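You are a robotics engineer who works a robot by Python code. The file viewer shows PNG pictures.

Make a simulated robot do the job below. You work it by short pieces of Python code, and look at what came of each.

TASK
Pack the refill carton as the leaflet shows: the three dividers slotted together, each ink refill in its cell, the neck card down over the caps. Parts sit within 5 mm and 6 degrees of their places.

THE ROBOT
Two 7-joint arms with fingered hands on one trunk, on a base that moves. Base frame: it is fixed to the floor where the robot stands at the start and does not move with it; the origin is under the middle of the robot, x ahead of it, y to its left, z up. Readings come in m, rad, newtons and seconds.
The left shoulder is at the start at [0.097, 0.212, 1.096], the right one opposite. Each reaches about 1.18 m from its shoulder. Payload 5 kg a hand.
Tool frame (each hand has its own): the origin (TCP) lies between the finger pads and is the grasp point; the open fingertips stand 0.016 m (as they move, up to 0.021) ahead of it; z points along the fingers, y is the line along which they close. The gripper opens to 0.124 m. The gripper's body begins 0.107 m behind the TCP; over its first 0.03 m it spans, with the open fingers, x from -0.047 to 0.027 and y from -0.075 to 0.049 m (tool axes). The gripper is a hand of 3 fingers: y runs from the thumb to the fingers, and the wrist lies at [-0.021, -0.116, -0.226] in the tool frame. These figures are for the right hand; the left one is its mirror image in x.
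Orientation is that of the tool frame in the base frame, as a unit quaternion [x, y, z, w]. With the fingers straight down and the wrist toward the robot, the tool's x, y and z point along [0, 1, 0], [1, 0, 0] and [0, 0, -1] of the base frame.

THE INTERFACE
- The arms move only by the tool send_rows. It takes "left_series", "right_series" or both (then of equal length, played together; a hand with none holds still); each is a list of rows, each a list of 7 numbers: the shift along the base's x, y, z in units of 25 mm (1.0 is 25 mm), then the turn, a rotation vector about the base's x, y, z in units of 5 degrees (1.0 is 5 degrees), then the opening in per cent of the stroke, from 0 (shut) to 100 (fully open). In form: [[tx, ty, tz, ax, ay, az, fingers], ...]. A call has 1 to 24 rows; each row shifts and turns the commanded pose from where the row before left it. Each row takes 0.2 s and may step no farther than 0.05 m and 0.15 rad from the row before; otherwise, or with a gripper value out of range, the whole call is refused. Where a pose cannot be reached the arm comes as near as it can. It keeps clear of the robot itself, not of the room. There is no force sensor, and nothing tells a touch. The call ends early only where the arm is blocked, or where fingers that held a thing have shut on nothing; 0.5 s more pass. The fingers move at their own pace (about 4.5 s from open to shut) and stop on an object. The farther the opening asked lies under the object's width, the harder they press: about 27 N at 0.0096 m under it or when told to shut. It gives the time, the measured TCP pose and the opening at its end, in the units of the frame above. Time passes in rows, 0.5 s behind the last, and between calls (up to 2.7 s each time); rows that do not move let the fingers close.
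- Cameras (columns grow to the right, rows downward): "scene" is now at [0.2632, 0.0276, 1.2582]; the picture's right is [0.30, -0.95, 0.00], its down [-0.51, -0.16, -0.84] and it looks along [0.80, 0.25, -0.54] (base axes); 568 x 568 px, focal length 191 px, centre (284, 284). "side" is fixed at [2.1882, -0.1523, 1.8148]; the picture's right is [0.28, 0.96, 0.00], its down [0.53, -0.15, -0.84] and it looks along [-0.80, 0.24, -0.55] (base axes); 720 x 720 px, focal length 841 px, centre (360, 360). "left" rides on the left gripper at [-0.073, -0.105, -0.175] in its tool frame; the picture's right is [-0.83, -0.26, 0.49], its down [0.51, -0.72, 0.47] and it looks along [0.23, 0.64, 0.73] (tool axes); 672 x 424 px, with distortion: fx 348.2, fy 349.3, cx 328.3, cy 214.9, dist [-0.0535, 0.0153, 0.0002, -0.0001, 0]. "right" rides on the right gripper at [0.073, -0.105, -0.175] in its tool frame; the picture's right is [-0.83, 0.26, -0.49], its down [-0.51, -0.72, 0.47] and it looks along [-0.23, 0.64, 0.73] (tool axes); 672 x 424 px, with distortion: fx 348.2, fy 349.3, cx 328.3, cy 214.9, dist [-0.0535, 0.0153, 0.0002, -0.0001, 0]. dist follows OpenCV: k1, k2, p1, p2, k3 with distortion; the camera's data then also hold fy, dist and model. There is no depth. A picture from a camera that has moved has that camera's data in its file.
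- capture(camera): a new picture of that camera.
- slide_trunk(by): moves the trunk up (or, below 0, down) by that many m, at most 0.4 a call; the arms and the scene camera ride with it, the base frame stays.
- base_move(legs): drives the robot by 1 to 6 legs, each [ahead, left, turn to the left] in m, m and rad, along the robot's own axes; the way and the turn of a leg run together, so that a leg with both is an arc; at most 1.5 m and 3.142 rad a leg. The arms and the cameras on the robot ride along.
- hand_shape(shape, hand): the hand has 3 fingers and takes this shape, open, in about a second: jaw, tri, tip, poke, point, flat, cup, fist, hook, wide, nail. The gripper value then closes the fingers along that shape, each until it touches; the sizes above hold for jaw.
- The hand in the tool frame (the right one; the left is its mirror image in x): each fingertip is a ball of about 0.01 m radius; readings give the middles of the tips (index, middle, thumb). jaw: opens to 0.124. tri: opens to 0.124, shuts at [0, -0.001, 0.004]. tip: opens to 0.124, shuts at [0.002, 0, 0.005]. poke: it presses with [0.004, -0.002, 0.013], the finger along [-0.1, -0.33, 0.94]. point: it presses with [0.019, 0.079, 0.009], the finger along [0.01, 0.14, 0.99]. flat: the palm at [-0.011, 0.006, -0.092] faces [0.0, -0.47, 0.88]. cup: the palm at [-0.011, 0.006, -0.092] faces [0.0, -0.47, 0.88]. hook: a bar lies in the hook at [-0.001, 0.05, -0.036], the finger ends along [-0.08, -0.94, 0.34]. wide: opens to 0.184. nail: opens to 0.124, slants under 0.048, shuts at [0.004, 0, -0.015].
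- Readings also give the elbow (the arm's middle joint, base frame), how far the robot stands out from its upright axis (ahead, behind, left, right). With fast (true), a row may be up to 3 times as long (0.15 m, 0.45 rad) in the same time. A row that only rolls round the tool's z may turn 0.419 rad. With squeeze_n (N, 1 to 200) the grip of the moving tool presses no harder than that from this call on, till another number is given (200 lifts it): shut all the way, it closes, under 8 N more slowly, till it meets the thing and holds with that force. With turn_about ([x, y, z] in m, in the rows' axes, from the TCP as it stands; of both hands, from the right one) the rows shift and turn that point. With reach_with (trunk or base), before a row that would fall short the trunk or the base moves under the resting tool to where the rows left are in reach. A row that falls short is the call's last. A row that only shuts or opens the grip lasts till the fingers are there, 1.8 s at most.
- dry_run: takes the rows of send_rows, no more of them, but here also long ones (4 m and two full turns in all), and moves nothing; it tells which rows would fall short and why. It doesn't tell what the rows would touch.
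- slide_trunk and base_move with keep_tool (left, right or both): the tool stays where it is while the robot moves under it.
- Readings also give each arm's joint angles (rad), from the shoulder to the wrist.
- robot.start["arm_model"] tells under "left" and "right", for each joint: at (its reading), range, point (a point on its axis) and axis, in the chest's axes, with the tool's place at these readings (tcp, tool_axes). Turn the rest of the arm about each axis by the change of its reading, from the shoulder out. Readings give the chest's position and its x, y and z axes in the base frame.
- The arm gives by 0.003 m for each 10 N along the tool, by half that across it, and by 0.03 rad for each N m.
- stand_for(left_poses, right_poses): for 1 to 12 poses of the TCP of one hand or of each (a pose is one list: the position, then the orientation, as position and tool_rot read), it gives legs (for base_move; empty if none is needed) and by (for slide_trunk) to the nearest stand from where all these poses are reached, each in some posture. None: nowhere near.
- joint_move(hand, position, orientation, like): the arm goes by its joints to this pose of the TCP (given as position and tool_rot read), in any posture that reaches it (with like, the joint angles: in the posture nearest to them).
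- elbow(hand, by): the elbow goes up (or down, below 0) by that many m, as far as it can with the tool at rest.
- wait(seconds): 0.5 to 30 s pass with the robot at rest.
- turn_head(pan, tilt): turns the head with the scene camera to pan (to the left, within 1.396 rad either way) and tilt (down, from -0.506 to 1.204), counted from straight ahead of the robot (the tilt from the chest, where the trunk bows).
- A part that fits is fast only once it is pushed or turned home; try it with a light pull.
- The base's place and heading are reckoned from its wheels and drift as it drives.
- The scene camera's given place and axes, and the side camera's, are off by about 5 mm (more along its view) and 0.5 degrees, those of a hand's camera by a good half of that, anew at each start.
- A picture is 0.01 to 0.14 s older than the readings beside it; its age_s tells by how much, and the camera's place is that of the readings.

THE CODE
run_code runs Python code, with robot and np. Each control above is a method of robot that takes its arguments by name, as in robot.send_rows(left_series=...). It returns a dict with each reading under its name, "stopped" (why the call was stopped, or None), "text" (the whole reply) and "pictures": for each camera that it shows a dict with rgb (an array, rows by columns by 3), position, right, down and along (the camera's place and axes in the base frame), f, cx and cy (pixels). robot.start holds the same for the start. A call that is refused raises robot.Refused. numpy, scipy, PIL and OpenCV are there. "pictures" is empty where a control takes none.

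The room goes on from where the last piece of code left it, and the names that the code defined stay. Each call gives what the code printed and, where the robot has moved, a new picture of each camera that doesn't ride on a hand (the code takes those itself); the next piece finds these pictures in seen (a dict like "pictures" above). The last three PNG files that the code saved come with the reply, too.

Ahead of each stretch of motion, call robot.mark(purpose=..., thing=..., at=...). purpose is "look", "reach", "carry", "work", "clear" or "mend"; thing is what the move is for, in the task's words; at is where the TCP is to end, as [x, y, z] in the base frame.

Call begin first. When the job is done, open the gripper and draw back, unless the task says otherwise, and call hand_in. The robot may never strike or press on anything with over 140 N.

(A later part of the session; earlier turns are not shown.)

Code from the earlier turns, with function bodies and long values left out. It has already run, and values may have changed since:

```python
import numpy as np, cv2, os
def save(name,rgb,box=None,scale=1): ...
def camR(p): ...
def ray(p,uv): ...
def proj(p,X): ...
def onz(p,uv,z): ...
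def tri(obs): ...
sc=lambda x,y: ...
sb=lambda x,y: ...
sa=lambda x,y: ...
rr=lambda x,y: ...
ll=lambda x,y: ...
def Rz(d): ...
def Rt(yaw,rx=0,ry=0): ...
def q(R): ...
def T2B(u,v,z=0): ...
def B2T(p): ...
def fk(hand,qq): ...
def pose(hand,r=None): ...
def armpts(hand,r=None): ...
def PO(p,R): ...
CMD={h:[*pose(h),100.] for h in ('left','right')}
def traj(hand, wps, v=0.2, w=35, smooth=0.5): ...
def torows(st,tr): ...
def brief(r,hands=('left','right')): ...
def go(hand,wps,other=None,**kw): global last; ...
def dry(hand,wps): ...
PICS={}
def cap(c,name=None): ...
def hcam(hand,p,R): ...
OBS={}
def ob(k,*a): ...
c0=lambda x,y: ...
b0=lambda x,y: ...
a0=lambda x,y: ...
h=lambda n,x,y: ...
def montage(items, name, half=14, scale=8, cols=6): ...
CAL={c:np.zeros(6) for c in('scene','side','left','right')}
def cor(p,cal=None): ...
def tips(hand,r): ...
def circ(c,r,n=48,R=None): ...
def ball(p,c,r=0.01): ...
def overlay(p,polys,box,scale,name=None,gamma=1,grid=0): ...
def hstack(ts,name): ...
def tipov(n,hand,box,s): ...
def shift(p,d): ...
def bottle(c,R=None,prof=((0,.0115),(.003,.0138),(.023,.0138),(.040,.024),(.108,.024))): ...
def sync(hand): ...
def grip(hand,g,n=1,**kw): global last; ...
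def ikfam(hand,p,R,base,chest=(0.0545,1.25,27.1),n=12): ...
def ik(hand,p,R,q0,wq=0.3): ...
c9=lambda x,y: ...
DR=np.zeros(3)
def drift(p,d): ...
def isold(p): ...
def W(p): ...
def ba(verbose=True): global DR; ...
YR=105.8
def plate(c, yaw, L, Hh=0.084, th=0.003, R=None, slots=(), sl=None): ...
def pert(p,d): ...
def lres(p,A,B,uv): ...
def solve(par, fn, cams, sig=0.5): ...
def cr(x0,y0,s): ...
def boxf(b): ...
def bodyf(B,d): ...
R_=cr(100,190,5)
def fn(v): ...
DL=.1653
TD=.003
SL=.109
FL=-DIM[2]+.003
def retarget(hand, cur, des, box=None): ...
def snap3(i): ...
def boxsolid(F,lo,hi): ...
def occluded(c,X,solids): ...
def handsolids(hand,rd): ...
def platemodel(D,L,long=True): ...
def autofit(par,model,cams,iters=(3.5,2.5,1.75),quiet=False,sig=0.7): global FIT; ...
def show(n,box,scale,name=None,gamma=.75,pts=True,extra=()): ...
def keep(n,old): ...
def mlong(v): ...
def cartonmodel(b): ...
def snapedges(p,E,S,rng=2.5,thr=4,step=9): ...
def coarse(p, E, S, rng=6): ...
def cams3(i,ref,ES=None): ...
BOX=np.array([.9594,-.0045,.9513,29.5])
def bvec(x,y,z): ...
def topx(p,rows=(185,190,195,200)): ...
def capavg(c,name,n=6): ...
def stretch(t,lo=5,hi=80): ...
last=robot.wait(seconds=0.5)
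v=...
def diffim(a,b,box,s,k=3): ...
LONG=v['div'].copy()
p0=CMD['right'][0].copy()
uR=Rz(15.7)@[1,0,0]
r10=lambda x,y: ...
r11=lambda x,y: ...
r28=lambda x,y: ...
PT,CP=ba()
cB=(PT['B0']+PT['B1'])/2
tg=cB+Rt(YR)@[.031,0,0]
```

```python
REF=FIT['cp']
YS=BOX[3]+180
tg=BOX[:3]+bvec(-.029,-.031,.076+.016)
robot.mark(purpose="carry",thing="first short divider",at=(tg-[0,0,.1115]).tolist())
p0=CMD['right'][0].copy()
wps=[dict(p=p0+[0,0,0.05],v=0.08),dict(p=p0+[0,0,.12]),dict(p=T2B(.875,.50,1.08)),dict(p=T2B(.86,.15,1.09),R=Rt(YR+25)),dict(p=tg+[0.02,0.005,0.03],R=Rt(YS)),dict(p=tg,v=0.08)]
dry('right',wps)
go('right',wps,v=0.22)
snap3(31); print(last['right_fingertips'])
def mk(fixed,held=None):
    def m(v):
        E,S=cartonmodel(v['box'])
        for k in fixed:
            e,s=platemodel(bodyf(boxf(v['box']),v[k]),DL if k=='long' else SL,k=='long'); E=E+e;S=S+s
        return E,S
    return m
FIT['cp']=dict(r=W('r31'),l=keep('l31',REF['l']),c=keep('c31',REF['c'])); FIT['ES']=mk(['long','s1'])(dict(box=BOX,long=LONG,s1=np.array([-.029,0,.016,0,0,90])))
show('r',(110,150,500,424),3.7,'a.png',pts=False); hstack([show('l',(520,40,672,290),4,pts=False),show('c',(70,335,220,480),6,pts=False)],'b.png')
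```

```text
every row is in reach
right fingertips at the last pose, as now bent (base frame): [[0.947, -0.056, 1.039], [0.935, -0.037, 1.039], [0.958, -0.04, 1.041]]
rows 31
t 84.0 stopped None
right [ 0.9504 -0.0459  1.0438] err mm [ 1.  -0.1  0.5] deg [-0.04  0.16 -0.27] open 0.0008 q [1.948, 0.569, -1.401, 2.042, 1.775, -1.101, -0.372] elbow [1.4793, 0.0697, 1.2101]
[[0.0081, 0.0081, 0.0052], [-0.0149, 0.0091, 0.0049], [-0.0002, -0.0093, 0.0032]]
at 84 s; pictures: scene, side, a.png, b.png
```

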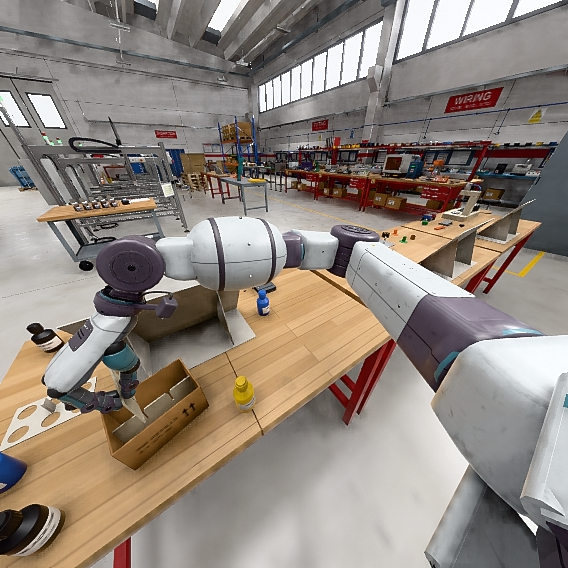

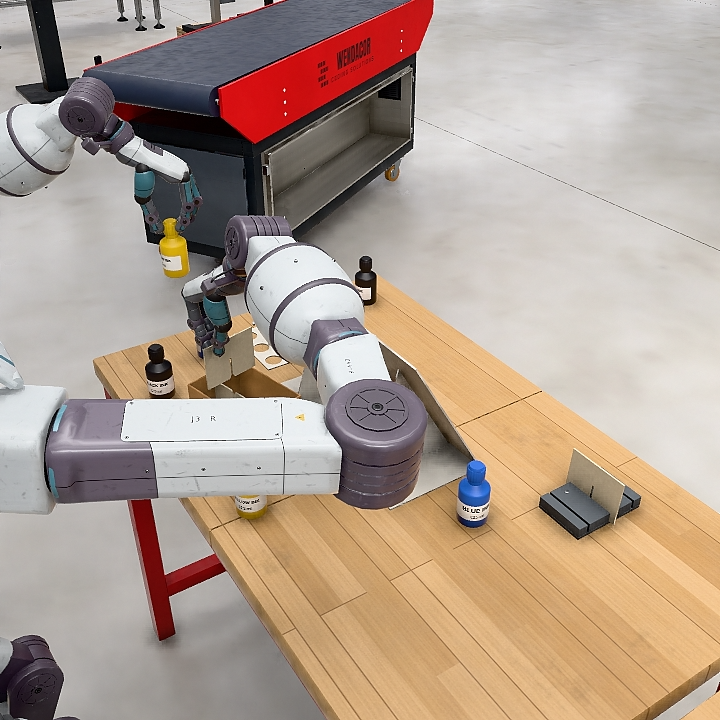

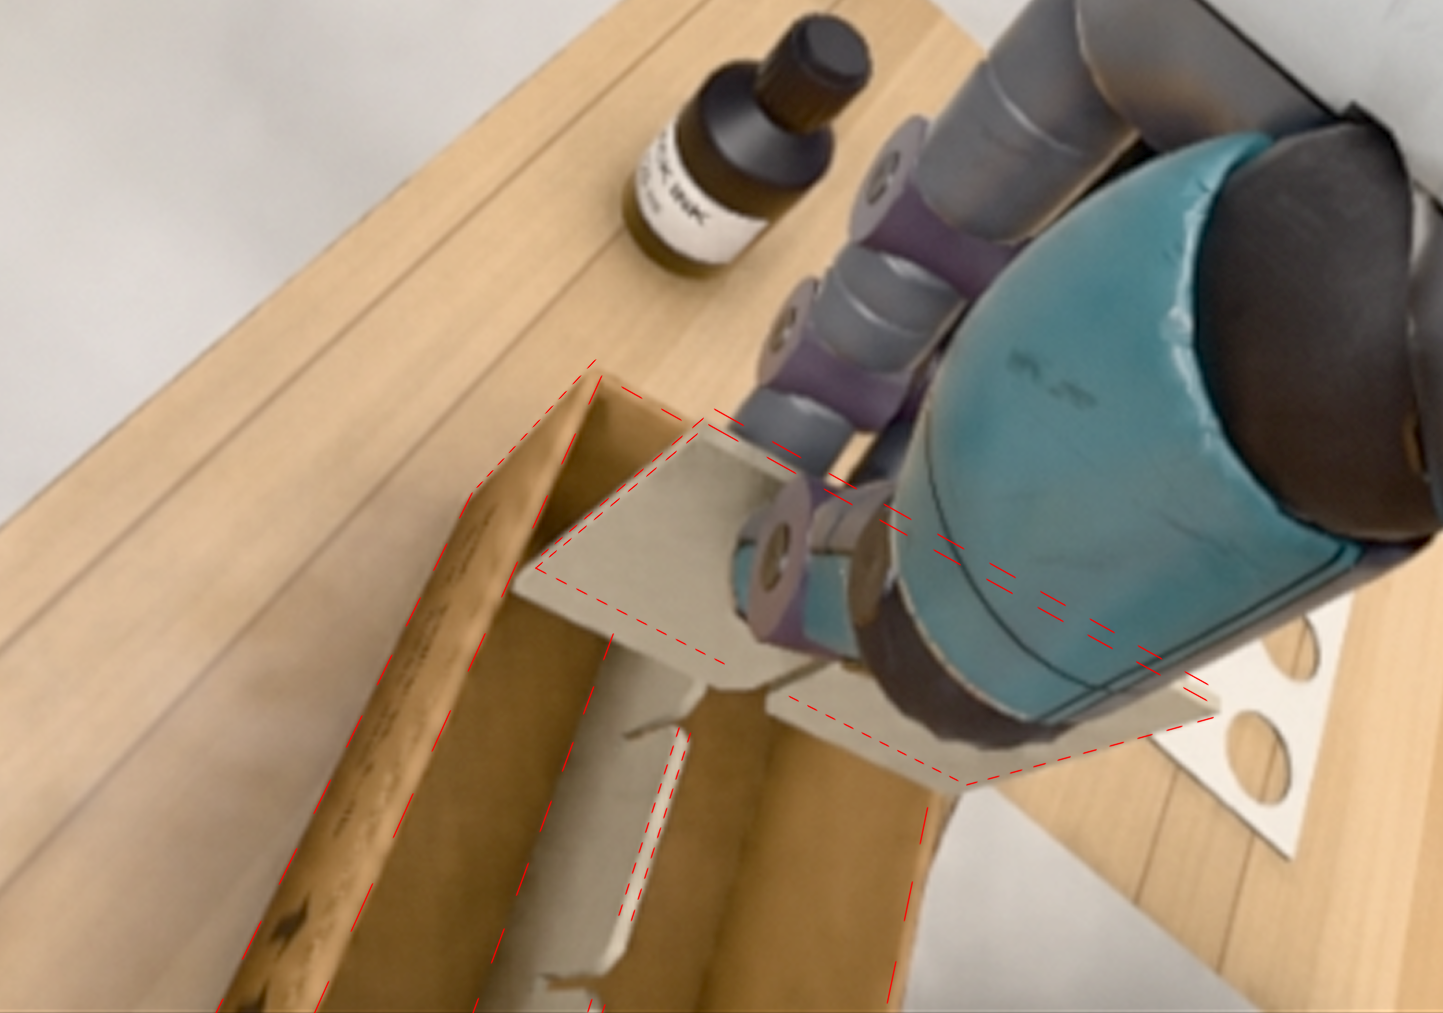

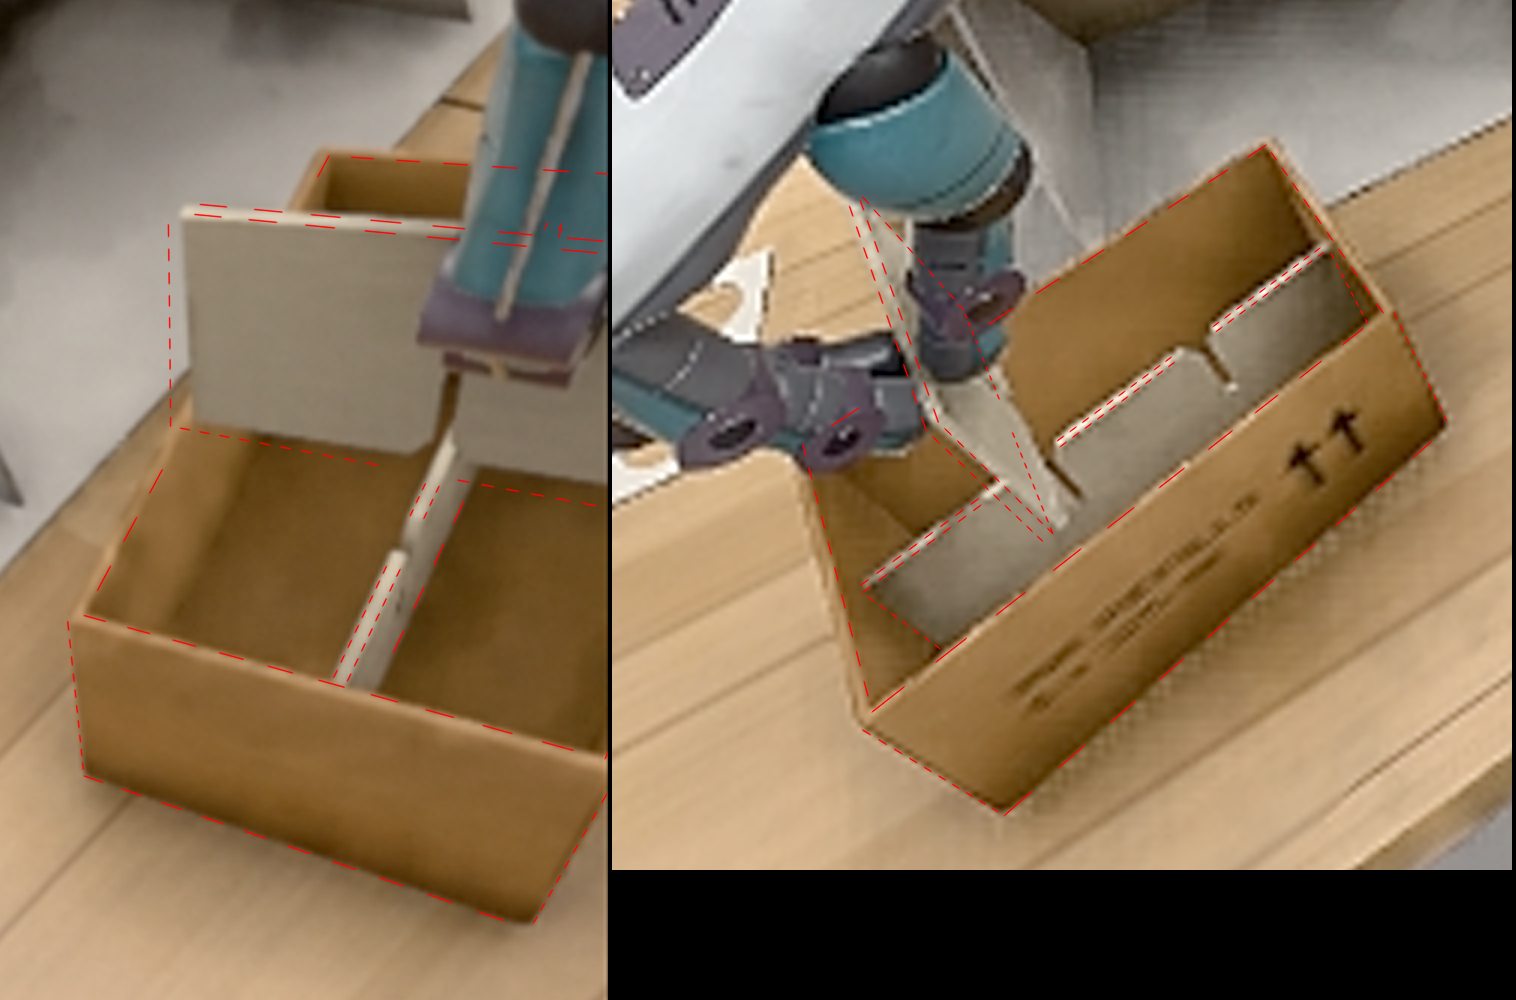

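```python
R_=cr(110,150,3.7);L_=cr(520,40,4);C_=cr(70-102,335,6)
def fn(v):
    D=bodyf(boxf(BOX),v['s1']); l=v['sl']/2; e=TD/2; hh=v['dh']
    return [('r',D(-l,-e,0),R_(511,592)),('r',D(-l,-e,hh),R_(702,435)),('r',D(l,-e,hh),R_(1220,716)),('r',D(l,-e,0),R_(952,799)),('r',D(-v['ch'],-e,0),R_(707,689)),('r',D(v['ch'],-e,0),R_(765,712)),
    ('l',D(l,e,hh),L_(182,218)),('l',D(l,-e,hh),L_(187,205)),('l',D(l,e,0),L_(193,426)),('c',D(-l,0,0),C_(1064,524))]
cm=cams3(31,REF,mk(['long'])(dict(box=BOX,long=LONG)))
v0,_=solve(dict(s1=(np.array([-.029,0,.016,0,0,90]),[.01]*3+[5]*3),sl=(.109,.001),dh=(.08,.001),ch=(.007,.003)),fn,{n:(c[0],.0005,.05) for n,c in cm.items()})
cm['s']=(coarse(W('s28'),*mk(['long'])(dict(box=BOX,long=LONG)),rng=2),.001,.05); cm['s']=(keep('s31',cm['s'][0]),.001,.05)
v=autofit(dict(box=(BOX,[.001,.001,.001,.3]),long=(np.r_[LONG[:2],FL,0,0,LONG[5]],[.001,.001,.0003,.1,.1,1]),s1=(v0['s1'],[.002]*3+[1.5]*3)),mk(['long','s1']),cm,iters=(2.5,2,1.75))
show('r',(110,150,500,424),3.7,'a.png'); hstack([show('l',(520,40,672,290),4),show('c',(70,335,220,480),6)],'b.png'); show('s',(180,315,300,405),8,'c.png');
```

```text
coarse right (np.float64(0.0), np.float64(0.0))
coarse left (np.float64(0.0), np.float64(-0.5))
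coarse scene (np.float64(-0.5), np.float64(-0.5))
rms 0.61 [(3, 'r', [-1.7, -0.1]), (4, 'r', [1.7, -0.2])]
s1 [-0.0241 -0.0036  0.015  -2.2716  1.3787 91.3524] +- [0.0005 0.0006 0.001  0.235  0.2551 0.2403]
sl 0.1086 +- 0.0005
dh 0.0813 +- 0.0007
ch 0.0067 +- 0.0005
@r [-0.2 -0.5 -0.2] [-0.02  0.01  0.01]
@l [-0.   0.6  0.3] [ 0.04 -0.01  0.02]
@c [ 0.2 -0.  -0.1] [-0.01 -0.02 -0.01]
coarse side (np.float64(1.0), np.float64(-0.5))
n {'r': 78, 'l': 85, 'c': 73, 's': 48} med 0.16
box [959.8  -4.7 951.9] [29.54] +- [0.6 0.6 0.6] [0.13]
long [  0.1  -1.  -95.5] [0.05 0.01 0.9 ] +- [0.6 0.2 0.3] [0.09 0.1  0.24]
s1 [-24.7  -4.2  16.4] [-2.68  1.05 91.54] +- [0.3 0.3 0.4] [0.23 0.28 0.22]
@r [-0.6 -0.4 -0.2] [-0.08  0.1   0.05]
@l [ 0.6  0.3 -0.1] [ 0.   -0.02 -0.  ]
@c [-0.4  0.2 -0.3] [0.07 0.05 0.  ]
@s [0.  0.2 0. ] [ 0.   -0.   -0.01]
at 84 s; pictures: a.png, b.png, c.png
```

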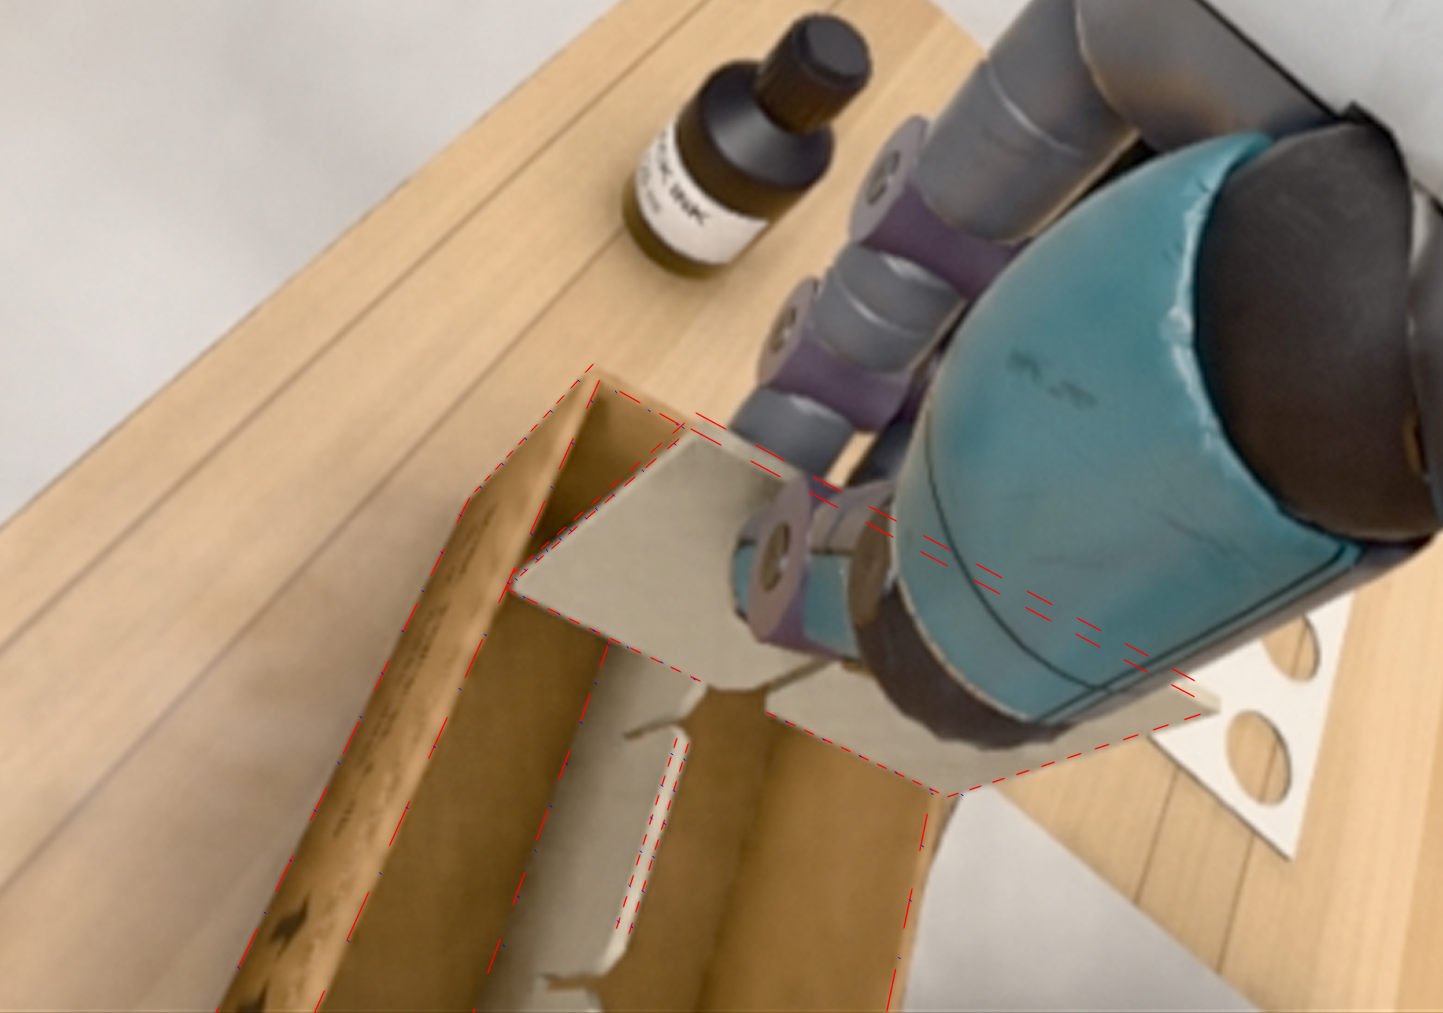

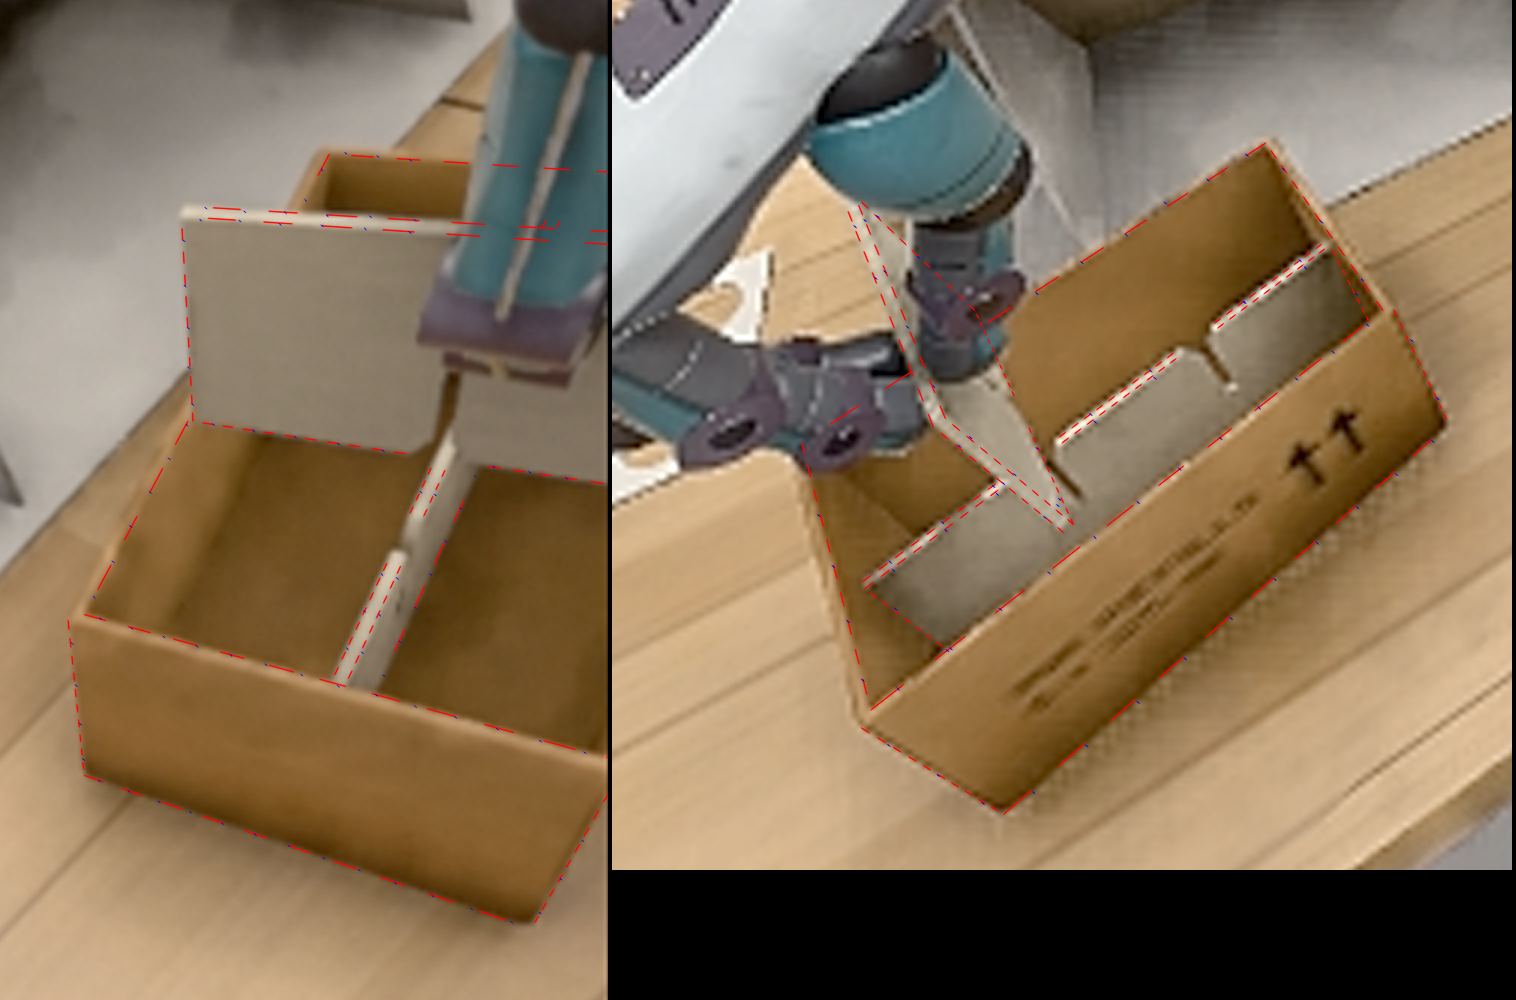

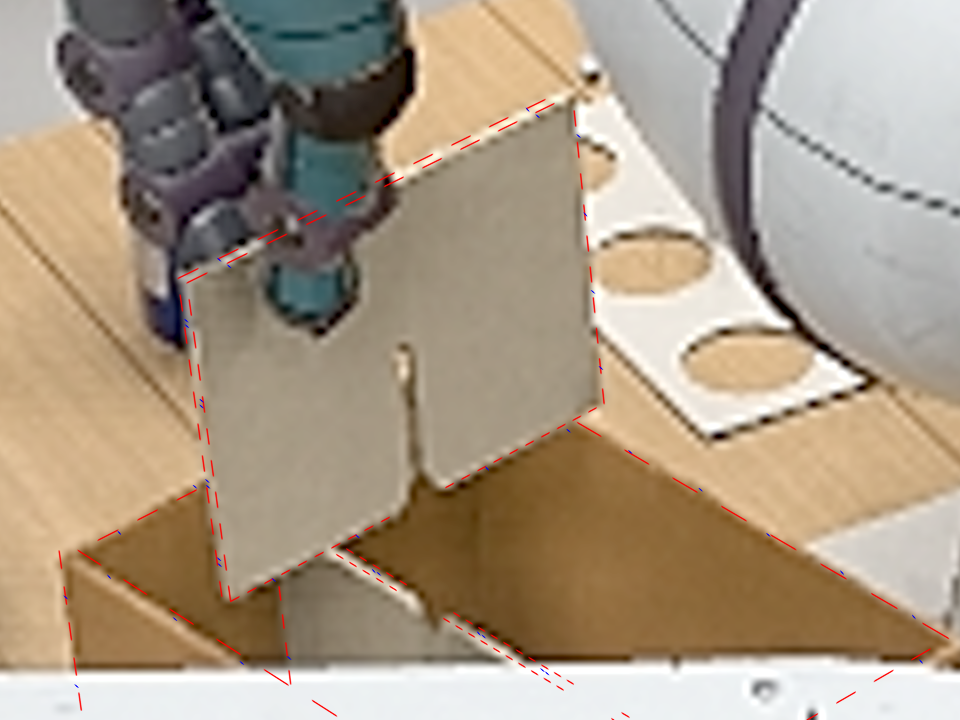

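```python
_snap=snapedges
def snapedges(p,E,S,rng=2.5,thr=4,step=9):
    out=_snap(p,E,S,rng,thr,step); c=p['position']; bad=set(); Sb=[s for s in S if s[0]=='b']
    for i,(A,B) in enumerate(E):
        if abs(A[2]-B[2])>.05:
            X=A+np.outer([.1,.3,.5,.7,.9],B-A); d=X-c; d/=np.linalg.norm(d,axis=1)[:,None]
            vis=~occluded(c,X,Sb); 
            if vis.any() and occluded(c,X+.0025*d,Sb)[vis].all(): bad.add(i)
    return [o for o in out if o[0] not in bad]
REF=FIT['cp']; LONG=v['long'].copy(); LONG[0]=-.0003
def cams4(i,ref,ES,mov='r'):
    d={n:((W(n+str(i)) if n in mov else keep(n+str(i),ref[n])),.001,.15 if n!='s' else .05) for n in 'rlcs'}
    return {n:(coarse(c[0],*ES,rng=5) if n in mov else c[0],)+c[1:] for n,c in d.items()}
cur=np.array([-.0244,-.0038,.0158,-2.5,1.2,91.45]); des=np.array([-.0288,-.0003,.004,0,0,90.3])
pt,Rn=retarget('right',cur,des)
go('right',[dict(p=pt,R=Rn,t=0.4)],v=0.05,smooth=0.3)
snap3(32)
M=mk(['long','s1']); LP=lambda:(LONG,[.0005,.001,.0003,.1,.1,.5])
v=autofit(dict(box=(BOX,[.001,.001,.001,.3]),long=LP(),s1=(des,[.002]*3+[1.5]*3)),M,cams4(32,REF,M(dict(box=BOX,long=LONG,s1=des))),iters=(2.5,2,1.75))
show('r',(110,150,500,424),3.7,'a.png'); hstack([show('l',(520,40,672,290),4),show('c',(70,335,220,480),6)],'b.png'); show('s',(180,315,300,405),8,'c.png');
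```

```text
rows 4
t 85.1 stopped None
right [ 0.946  -0.046   1.0321] err mm [-1.  -1.2  1. ] deg [-0.01 -0.23  0.34] open 0.0008 q [1.913, 0.585, -1.401, 2.056, 1.74, -1.052, -0.375] elbow [1.4867, 0.0681, 1.1933]
coarse right (np.float64(-2.0), np.float64(-2.5))
n {'r': 70, 'l': 76, 'c': 62, 's': 49} med 0.15
box [960.1  -4.4 951.8] [29.57] +- [0.6 0.6 0.6] [0.12]
long [ -0.2  -1.  -95.5] [0.09 0.01 0.84] +- [0.5 0.2 0.3] [0.09 0.1  0.23]
s1 [-31.3  -1.1   4.2] [ 1.49  0.08 90.86] +- [0.2 0.3 0.4] [0.25 0.3  0.23]
@r [-0.5 -0.9  0.3] [-0.02  0.13  0.02]
@l [ 0.3  0.2 -0.3] [-0.01 -0.01  0.06]
@c [-0.2  0.3 -0.4] [ 0.02 -0.   -0.02]
@s [-0.2  0.3  0. ] [ 0.01  0.01 -0.02]
at 85 s; pictures: scene, side, a.png, b.png, c.png
```

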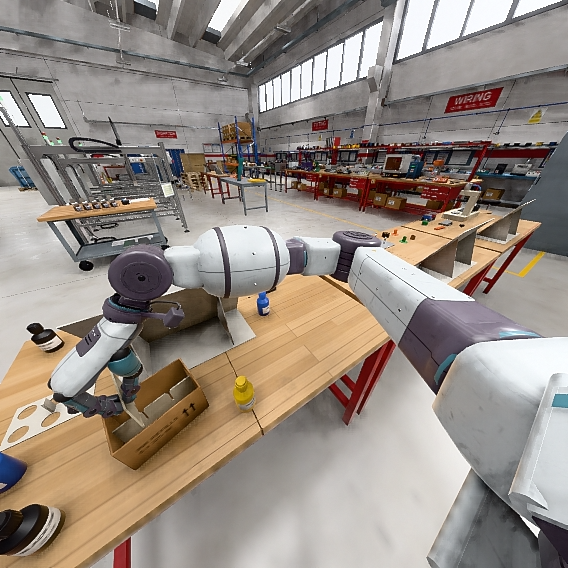

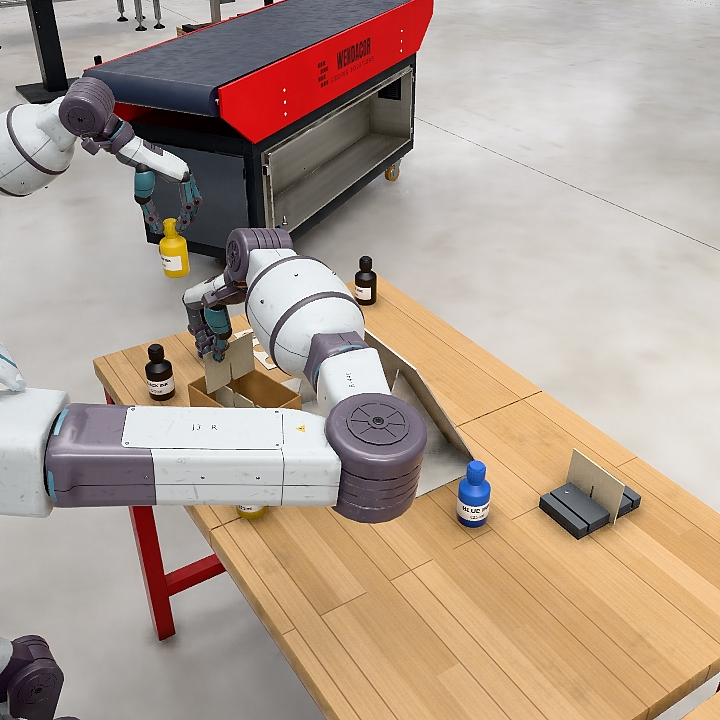

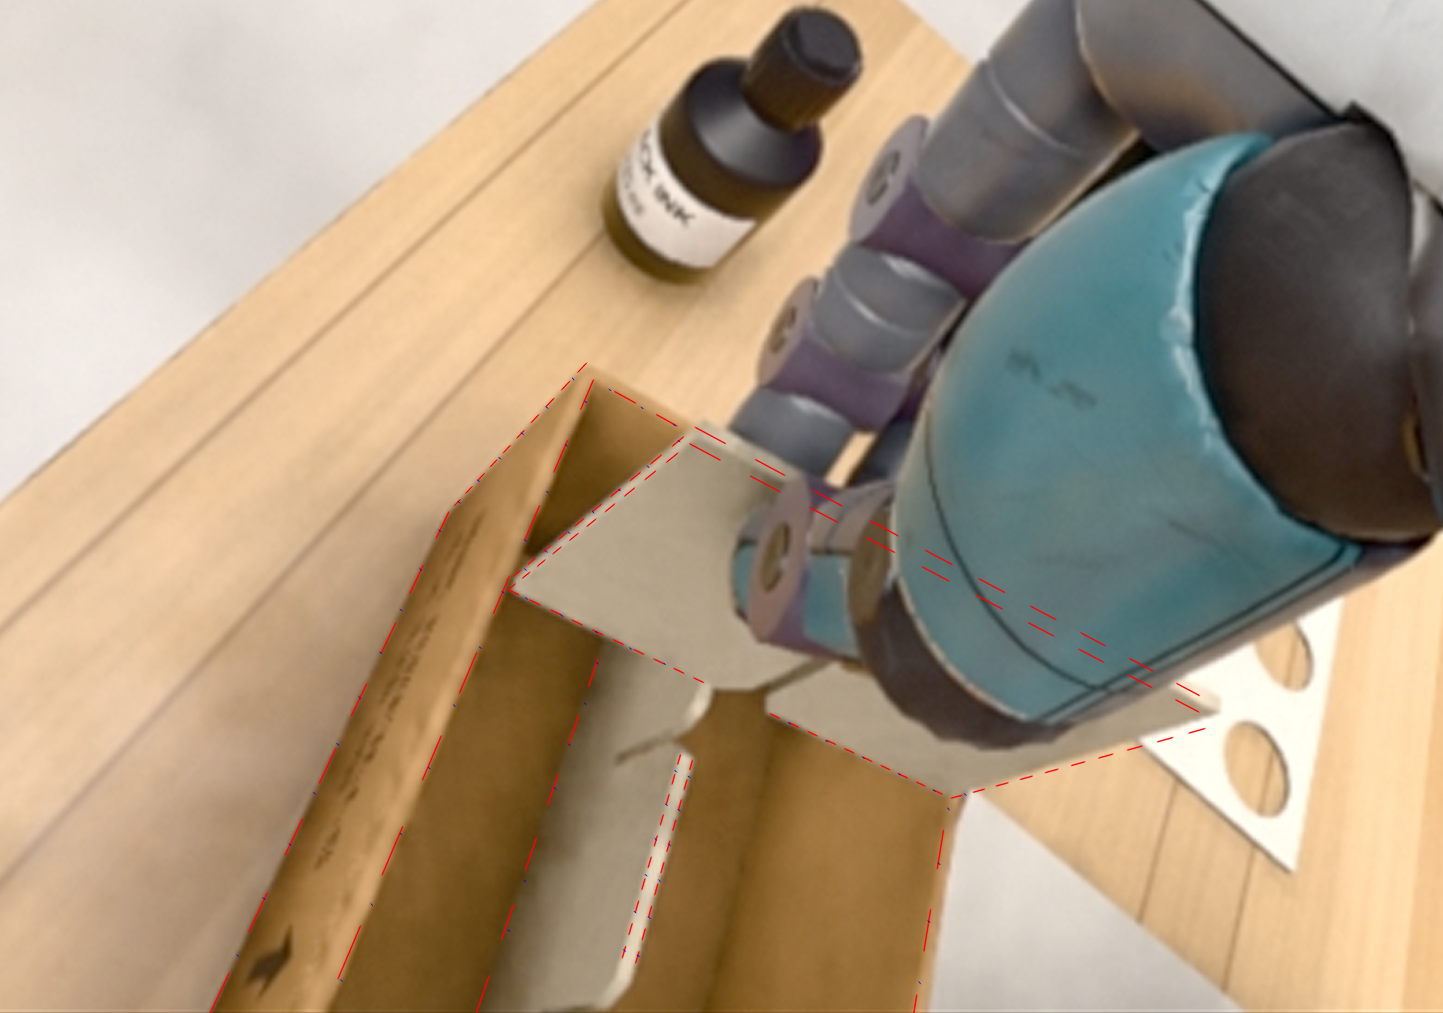

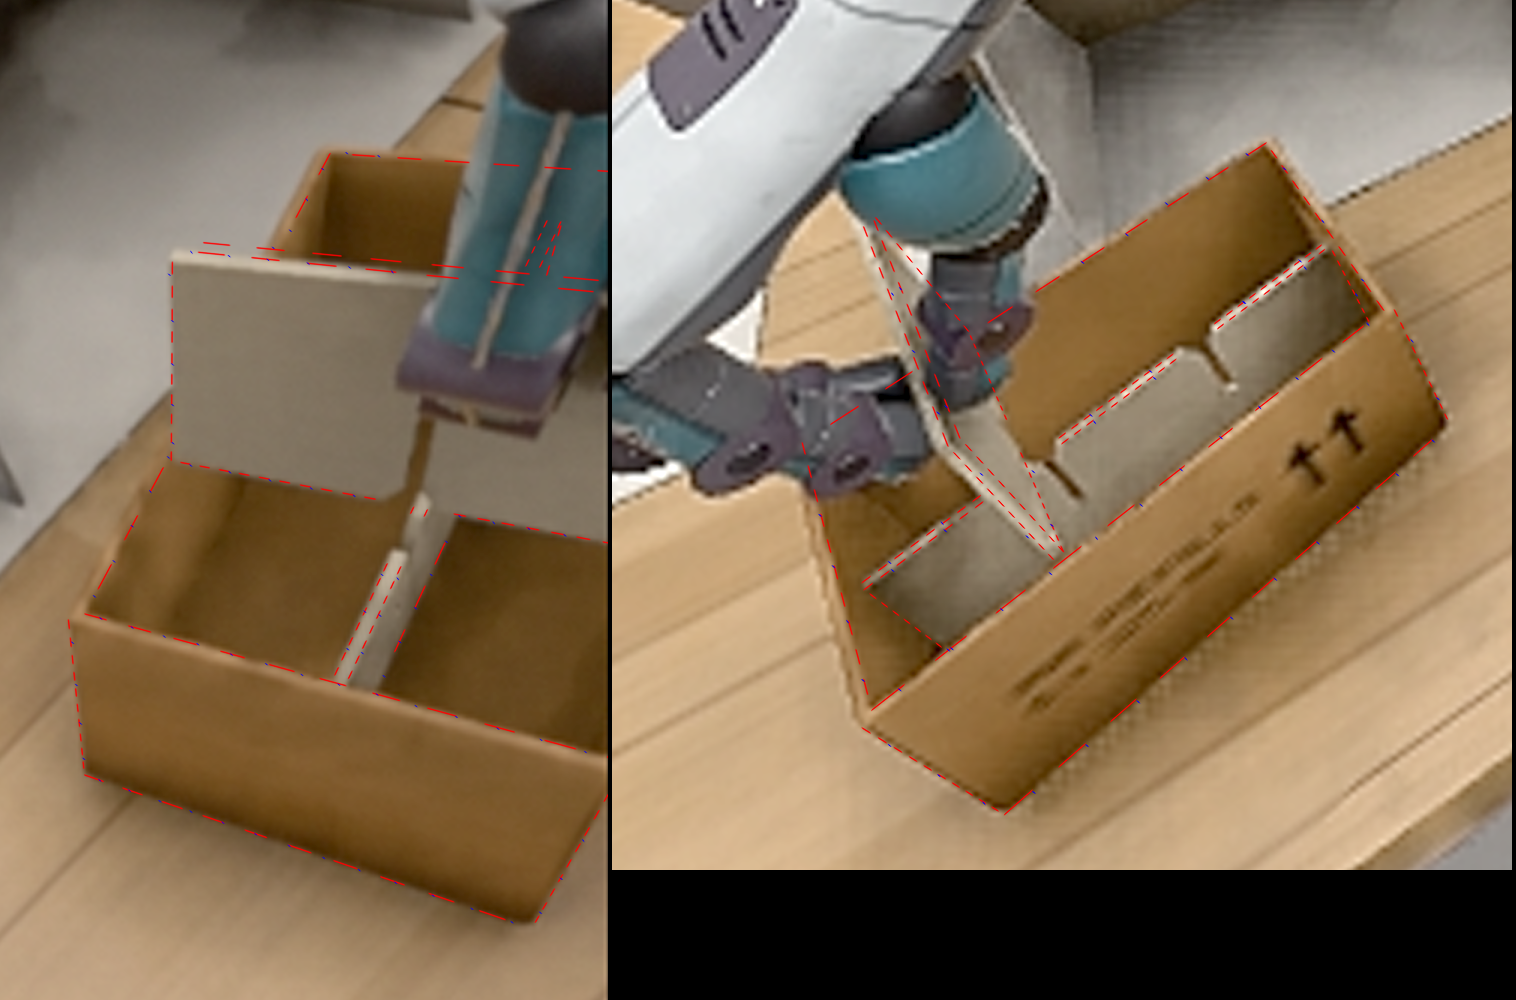

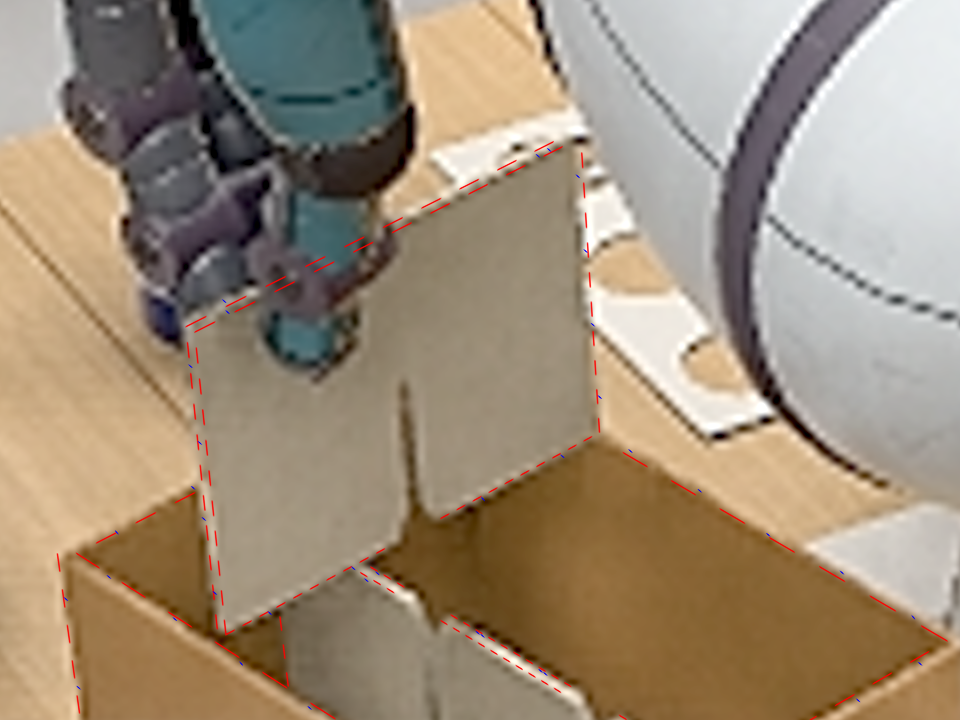

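```python
ini=np.array([-.0312,-.001,.0043,0,0,90.7])
v=autofit(dict(box=(BOX,[.001,.001,.001,.3]),long=LP(),s1=(ini,[.002]*3+[.4]*3)),M,cams4(32,REF,M(dict(box=BOX,long=LONG,s1=ini))),iters=(1.75,1.5))
cur=v['s1'].copy(); des=np.r_[-.0288,-.0002,.002,cur[3:]]
pt,Rn=retarget('right',cur,des)
go('right',[dict(p=pt,R=Rn,t=0.2)],v=0.05,smooth=0.2)
snap3(33)
v=autofit(dict(box=(BOX,[.001,.001,.001,.3]),long=LP(),s1=(des,[.002]*3+[.4]*3)),M,cams4(33,REF,M(dict(box=BOX,long=LONG,s1=des))),iters=(2,1.75,1.5))
show('r',(110,150,500,424),3.7,'a.png'); hstack([show('l',(520,40,672,290),4),show('s',(180,315,300,405),7)],'b.png');
```

```text
coarse right (np.float64(-3.0), np.float64(-0.5))
n {'r': 70, 'l': 81, 'c': 62, 's': 48} med 0.15
box [959.8  -4.5 951.7] [29.6] +- [0.6 0.6 0.6] [0.12]
long [ -0.2  -1.  -95.5] [0.09 0.01 0.76] +- [0.5 0.2 0.3] [0.09 0.1  0.23]
s1 [-31.4  -0.9   4. ] [-0.26  0.3  90.91] +- [0.2 0.3 0.4] [0.21 0.24 0.2 ]
@r [ 0.  -0.8 -0.5] [0.09 0.04 0.01]
@l [-0.1  0.4  0.3] [-0.07 -0.    0.08]
@c [-0.2  0.3 -0.4] [ 0.02  0.01 -0.01]
@s [-0.2  0.2  0.2] [ 0.    0.02 -0.01]
rows 2
t 86.0 stopped None
right [ 0.9494 -0.0428  1.0291] err mm [0.5 0.1 0.1] deg [-0.02 -0.23  0.18] open 0.0008 q [1.908, 0.588, -1.401, 2.053, 1.74, -1.054, -0.386] elbow [1.4881, 0.0666, 1.1925]
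coarse right (np.float64(-1.0), np.float64(3.0))
n {'r': 71, 'l': 81, 'c': 62, 's': 45} med 0.12
box [959.8  -4.7 952. ] [29.55] +- [0.6 0.6 0.6] [0.12]
long [ -0.3  -1.  -95.5] [0.07 0.01 0.84] +- [0.4 0.2 0.3] [0.09 0.1  0.23]
s1 [-28.1   0.6   1.8] [-0.32  0.36 90.95] +- [0.2 0.3 0.4] [0.21 0.24 0.2 ]
@r [ 0.  -0.4 -1.1] [ 0.09  0.01 -0.01]
@l [0.1 0.3 0.4] [-0.06 -0.01  0.05]
@c [-0.2  0.1 -0.3] [0.03 0.   0.  ]
@s [-0.3  0.1  0.2] [ 0.    0.02 -0.  ]
at 86 s; pictures: scene, side, a.png, b.png
```

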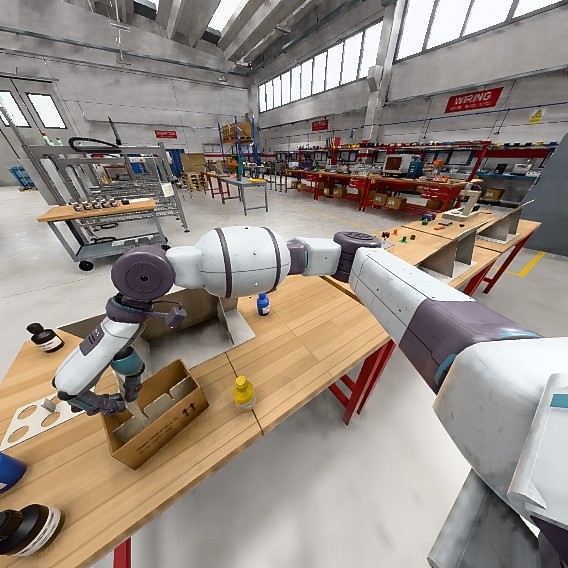

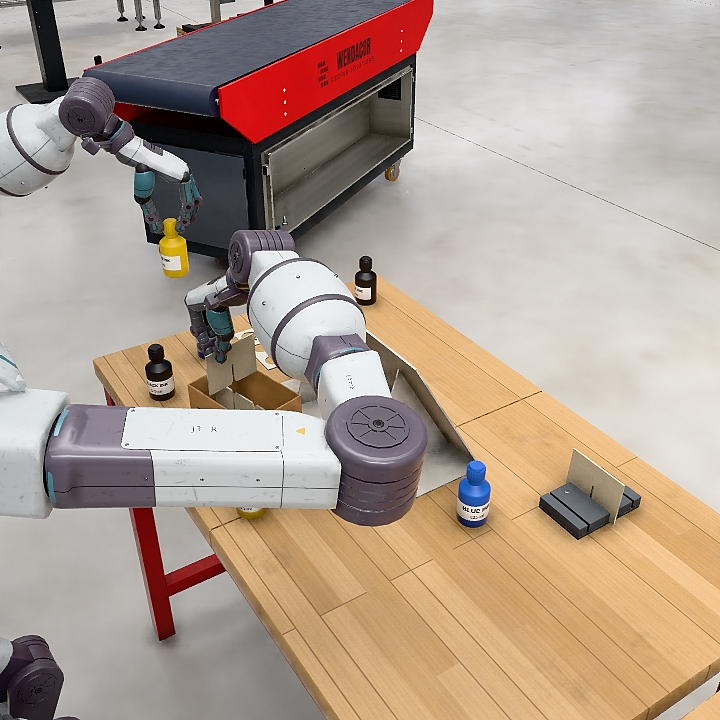

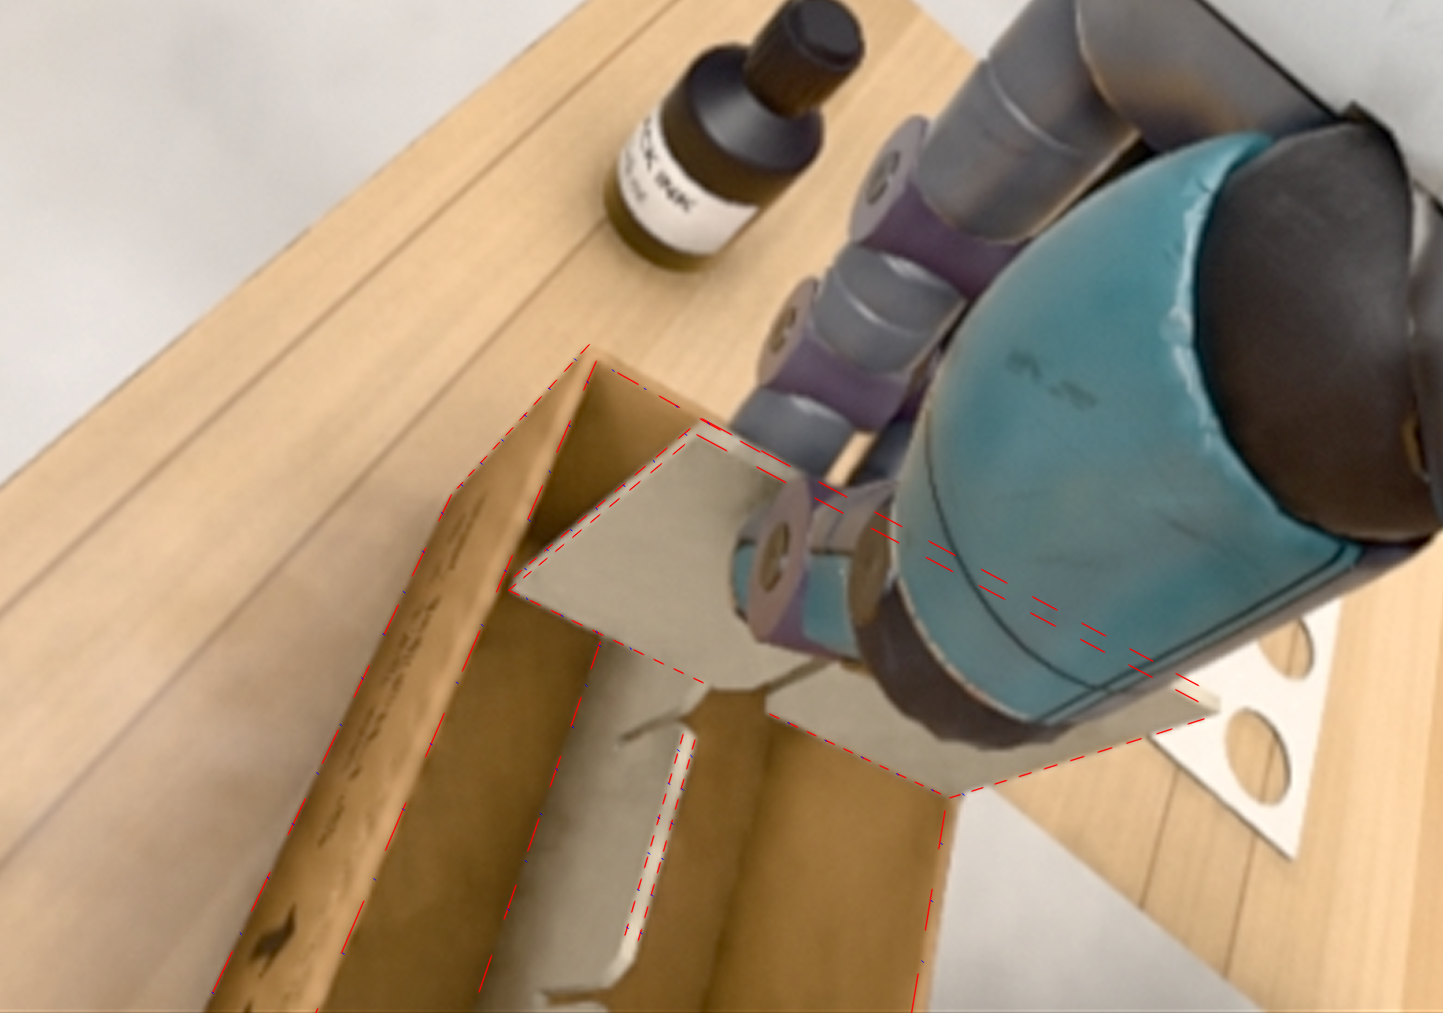

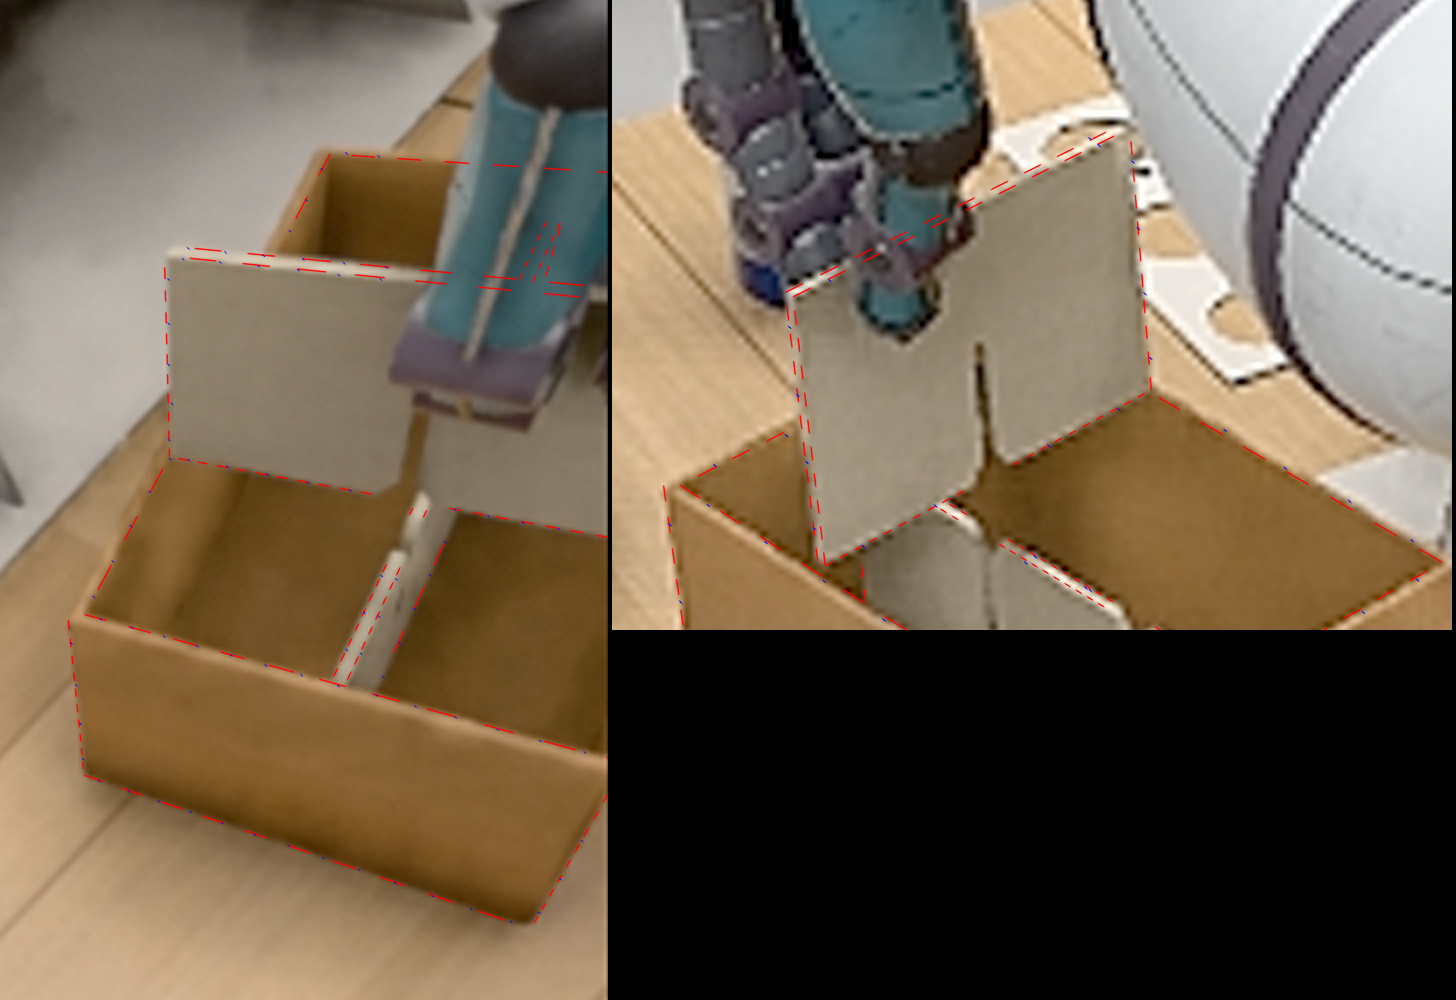

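```python
cur=v['s1'].copy(); des=np.r_[-.0285,-.0001,-.012,-.1,.1,90.6]
pt,Rn=retarget('right',cur,des)
go('right',[dict(p=pt+[0,0,.0125],R=Rn,t=.1),dict(p=pt)],v=0.03,smooth=0.2)
snap3(34)
v=autofit(dict(box=(BOX,[.001,.001,.001,.3]),long=LP(),s1=(des,[.002]*3+[.4]*3)),M,cams4(34,REF,M(dict(box=BOX,long=LONG,s1=des))),iters=(2,1.75,1.5))
show('r',(110,150,500,424),3.7,'a.png'); hstack([show('l',(520,40,672,290),4),show('s',(180,315,300,415),7)],'b.png');
```

```text
rows 4
t 87.2 stopped None
right [ 0.9494 -0.0438  1.0161] err mm [0.2 0.1 1. ] deg [ 0.06 -0.    0.11] open 0.0009 q [1.887, 0.597, -1.41, 2.063, 1.71, -1.033, -0.379] elbow [1.4921, 0.0668, 1.1825]
coarse right (np.float64(-1.0), np.float64(1.5))
n {'r': 67, 'l': 83, 'c': 61, 's': 50} med 0.14
box [960.1  -4.6 952. ] [29.54] +- [0.6 0.6 0.6] [0.12]
long [ -0.4  -1.  -95.5] [0.07 0.01 0.86] +- [0.4 0.2 0.3] [0.09 0.1  0.24]
s1 [-28.2  -0.5 -11. ] [-0.02  0.14 90.34] +- [0.2 0.3 0.4] [0.21 0.25 0.2 ]
@r [-0.3 -0.6 -1. ] [0.04 0.03 0.02]
@l [0.2 0.4 0.3] [-0.06 -0.03  0.05]
@c [-0.1  0.2 -0.3] [ 0.02 -0.01 -0.02]
@s [-0.4  0.2  0.3] [ 0.01  0.03 -0.01]
at 87 s; pictures: scene, side, a.png, b.png
```

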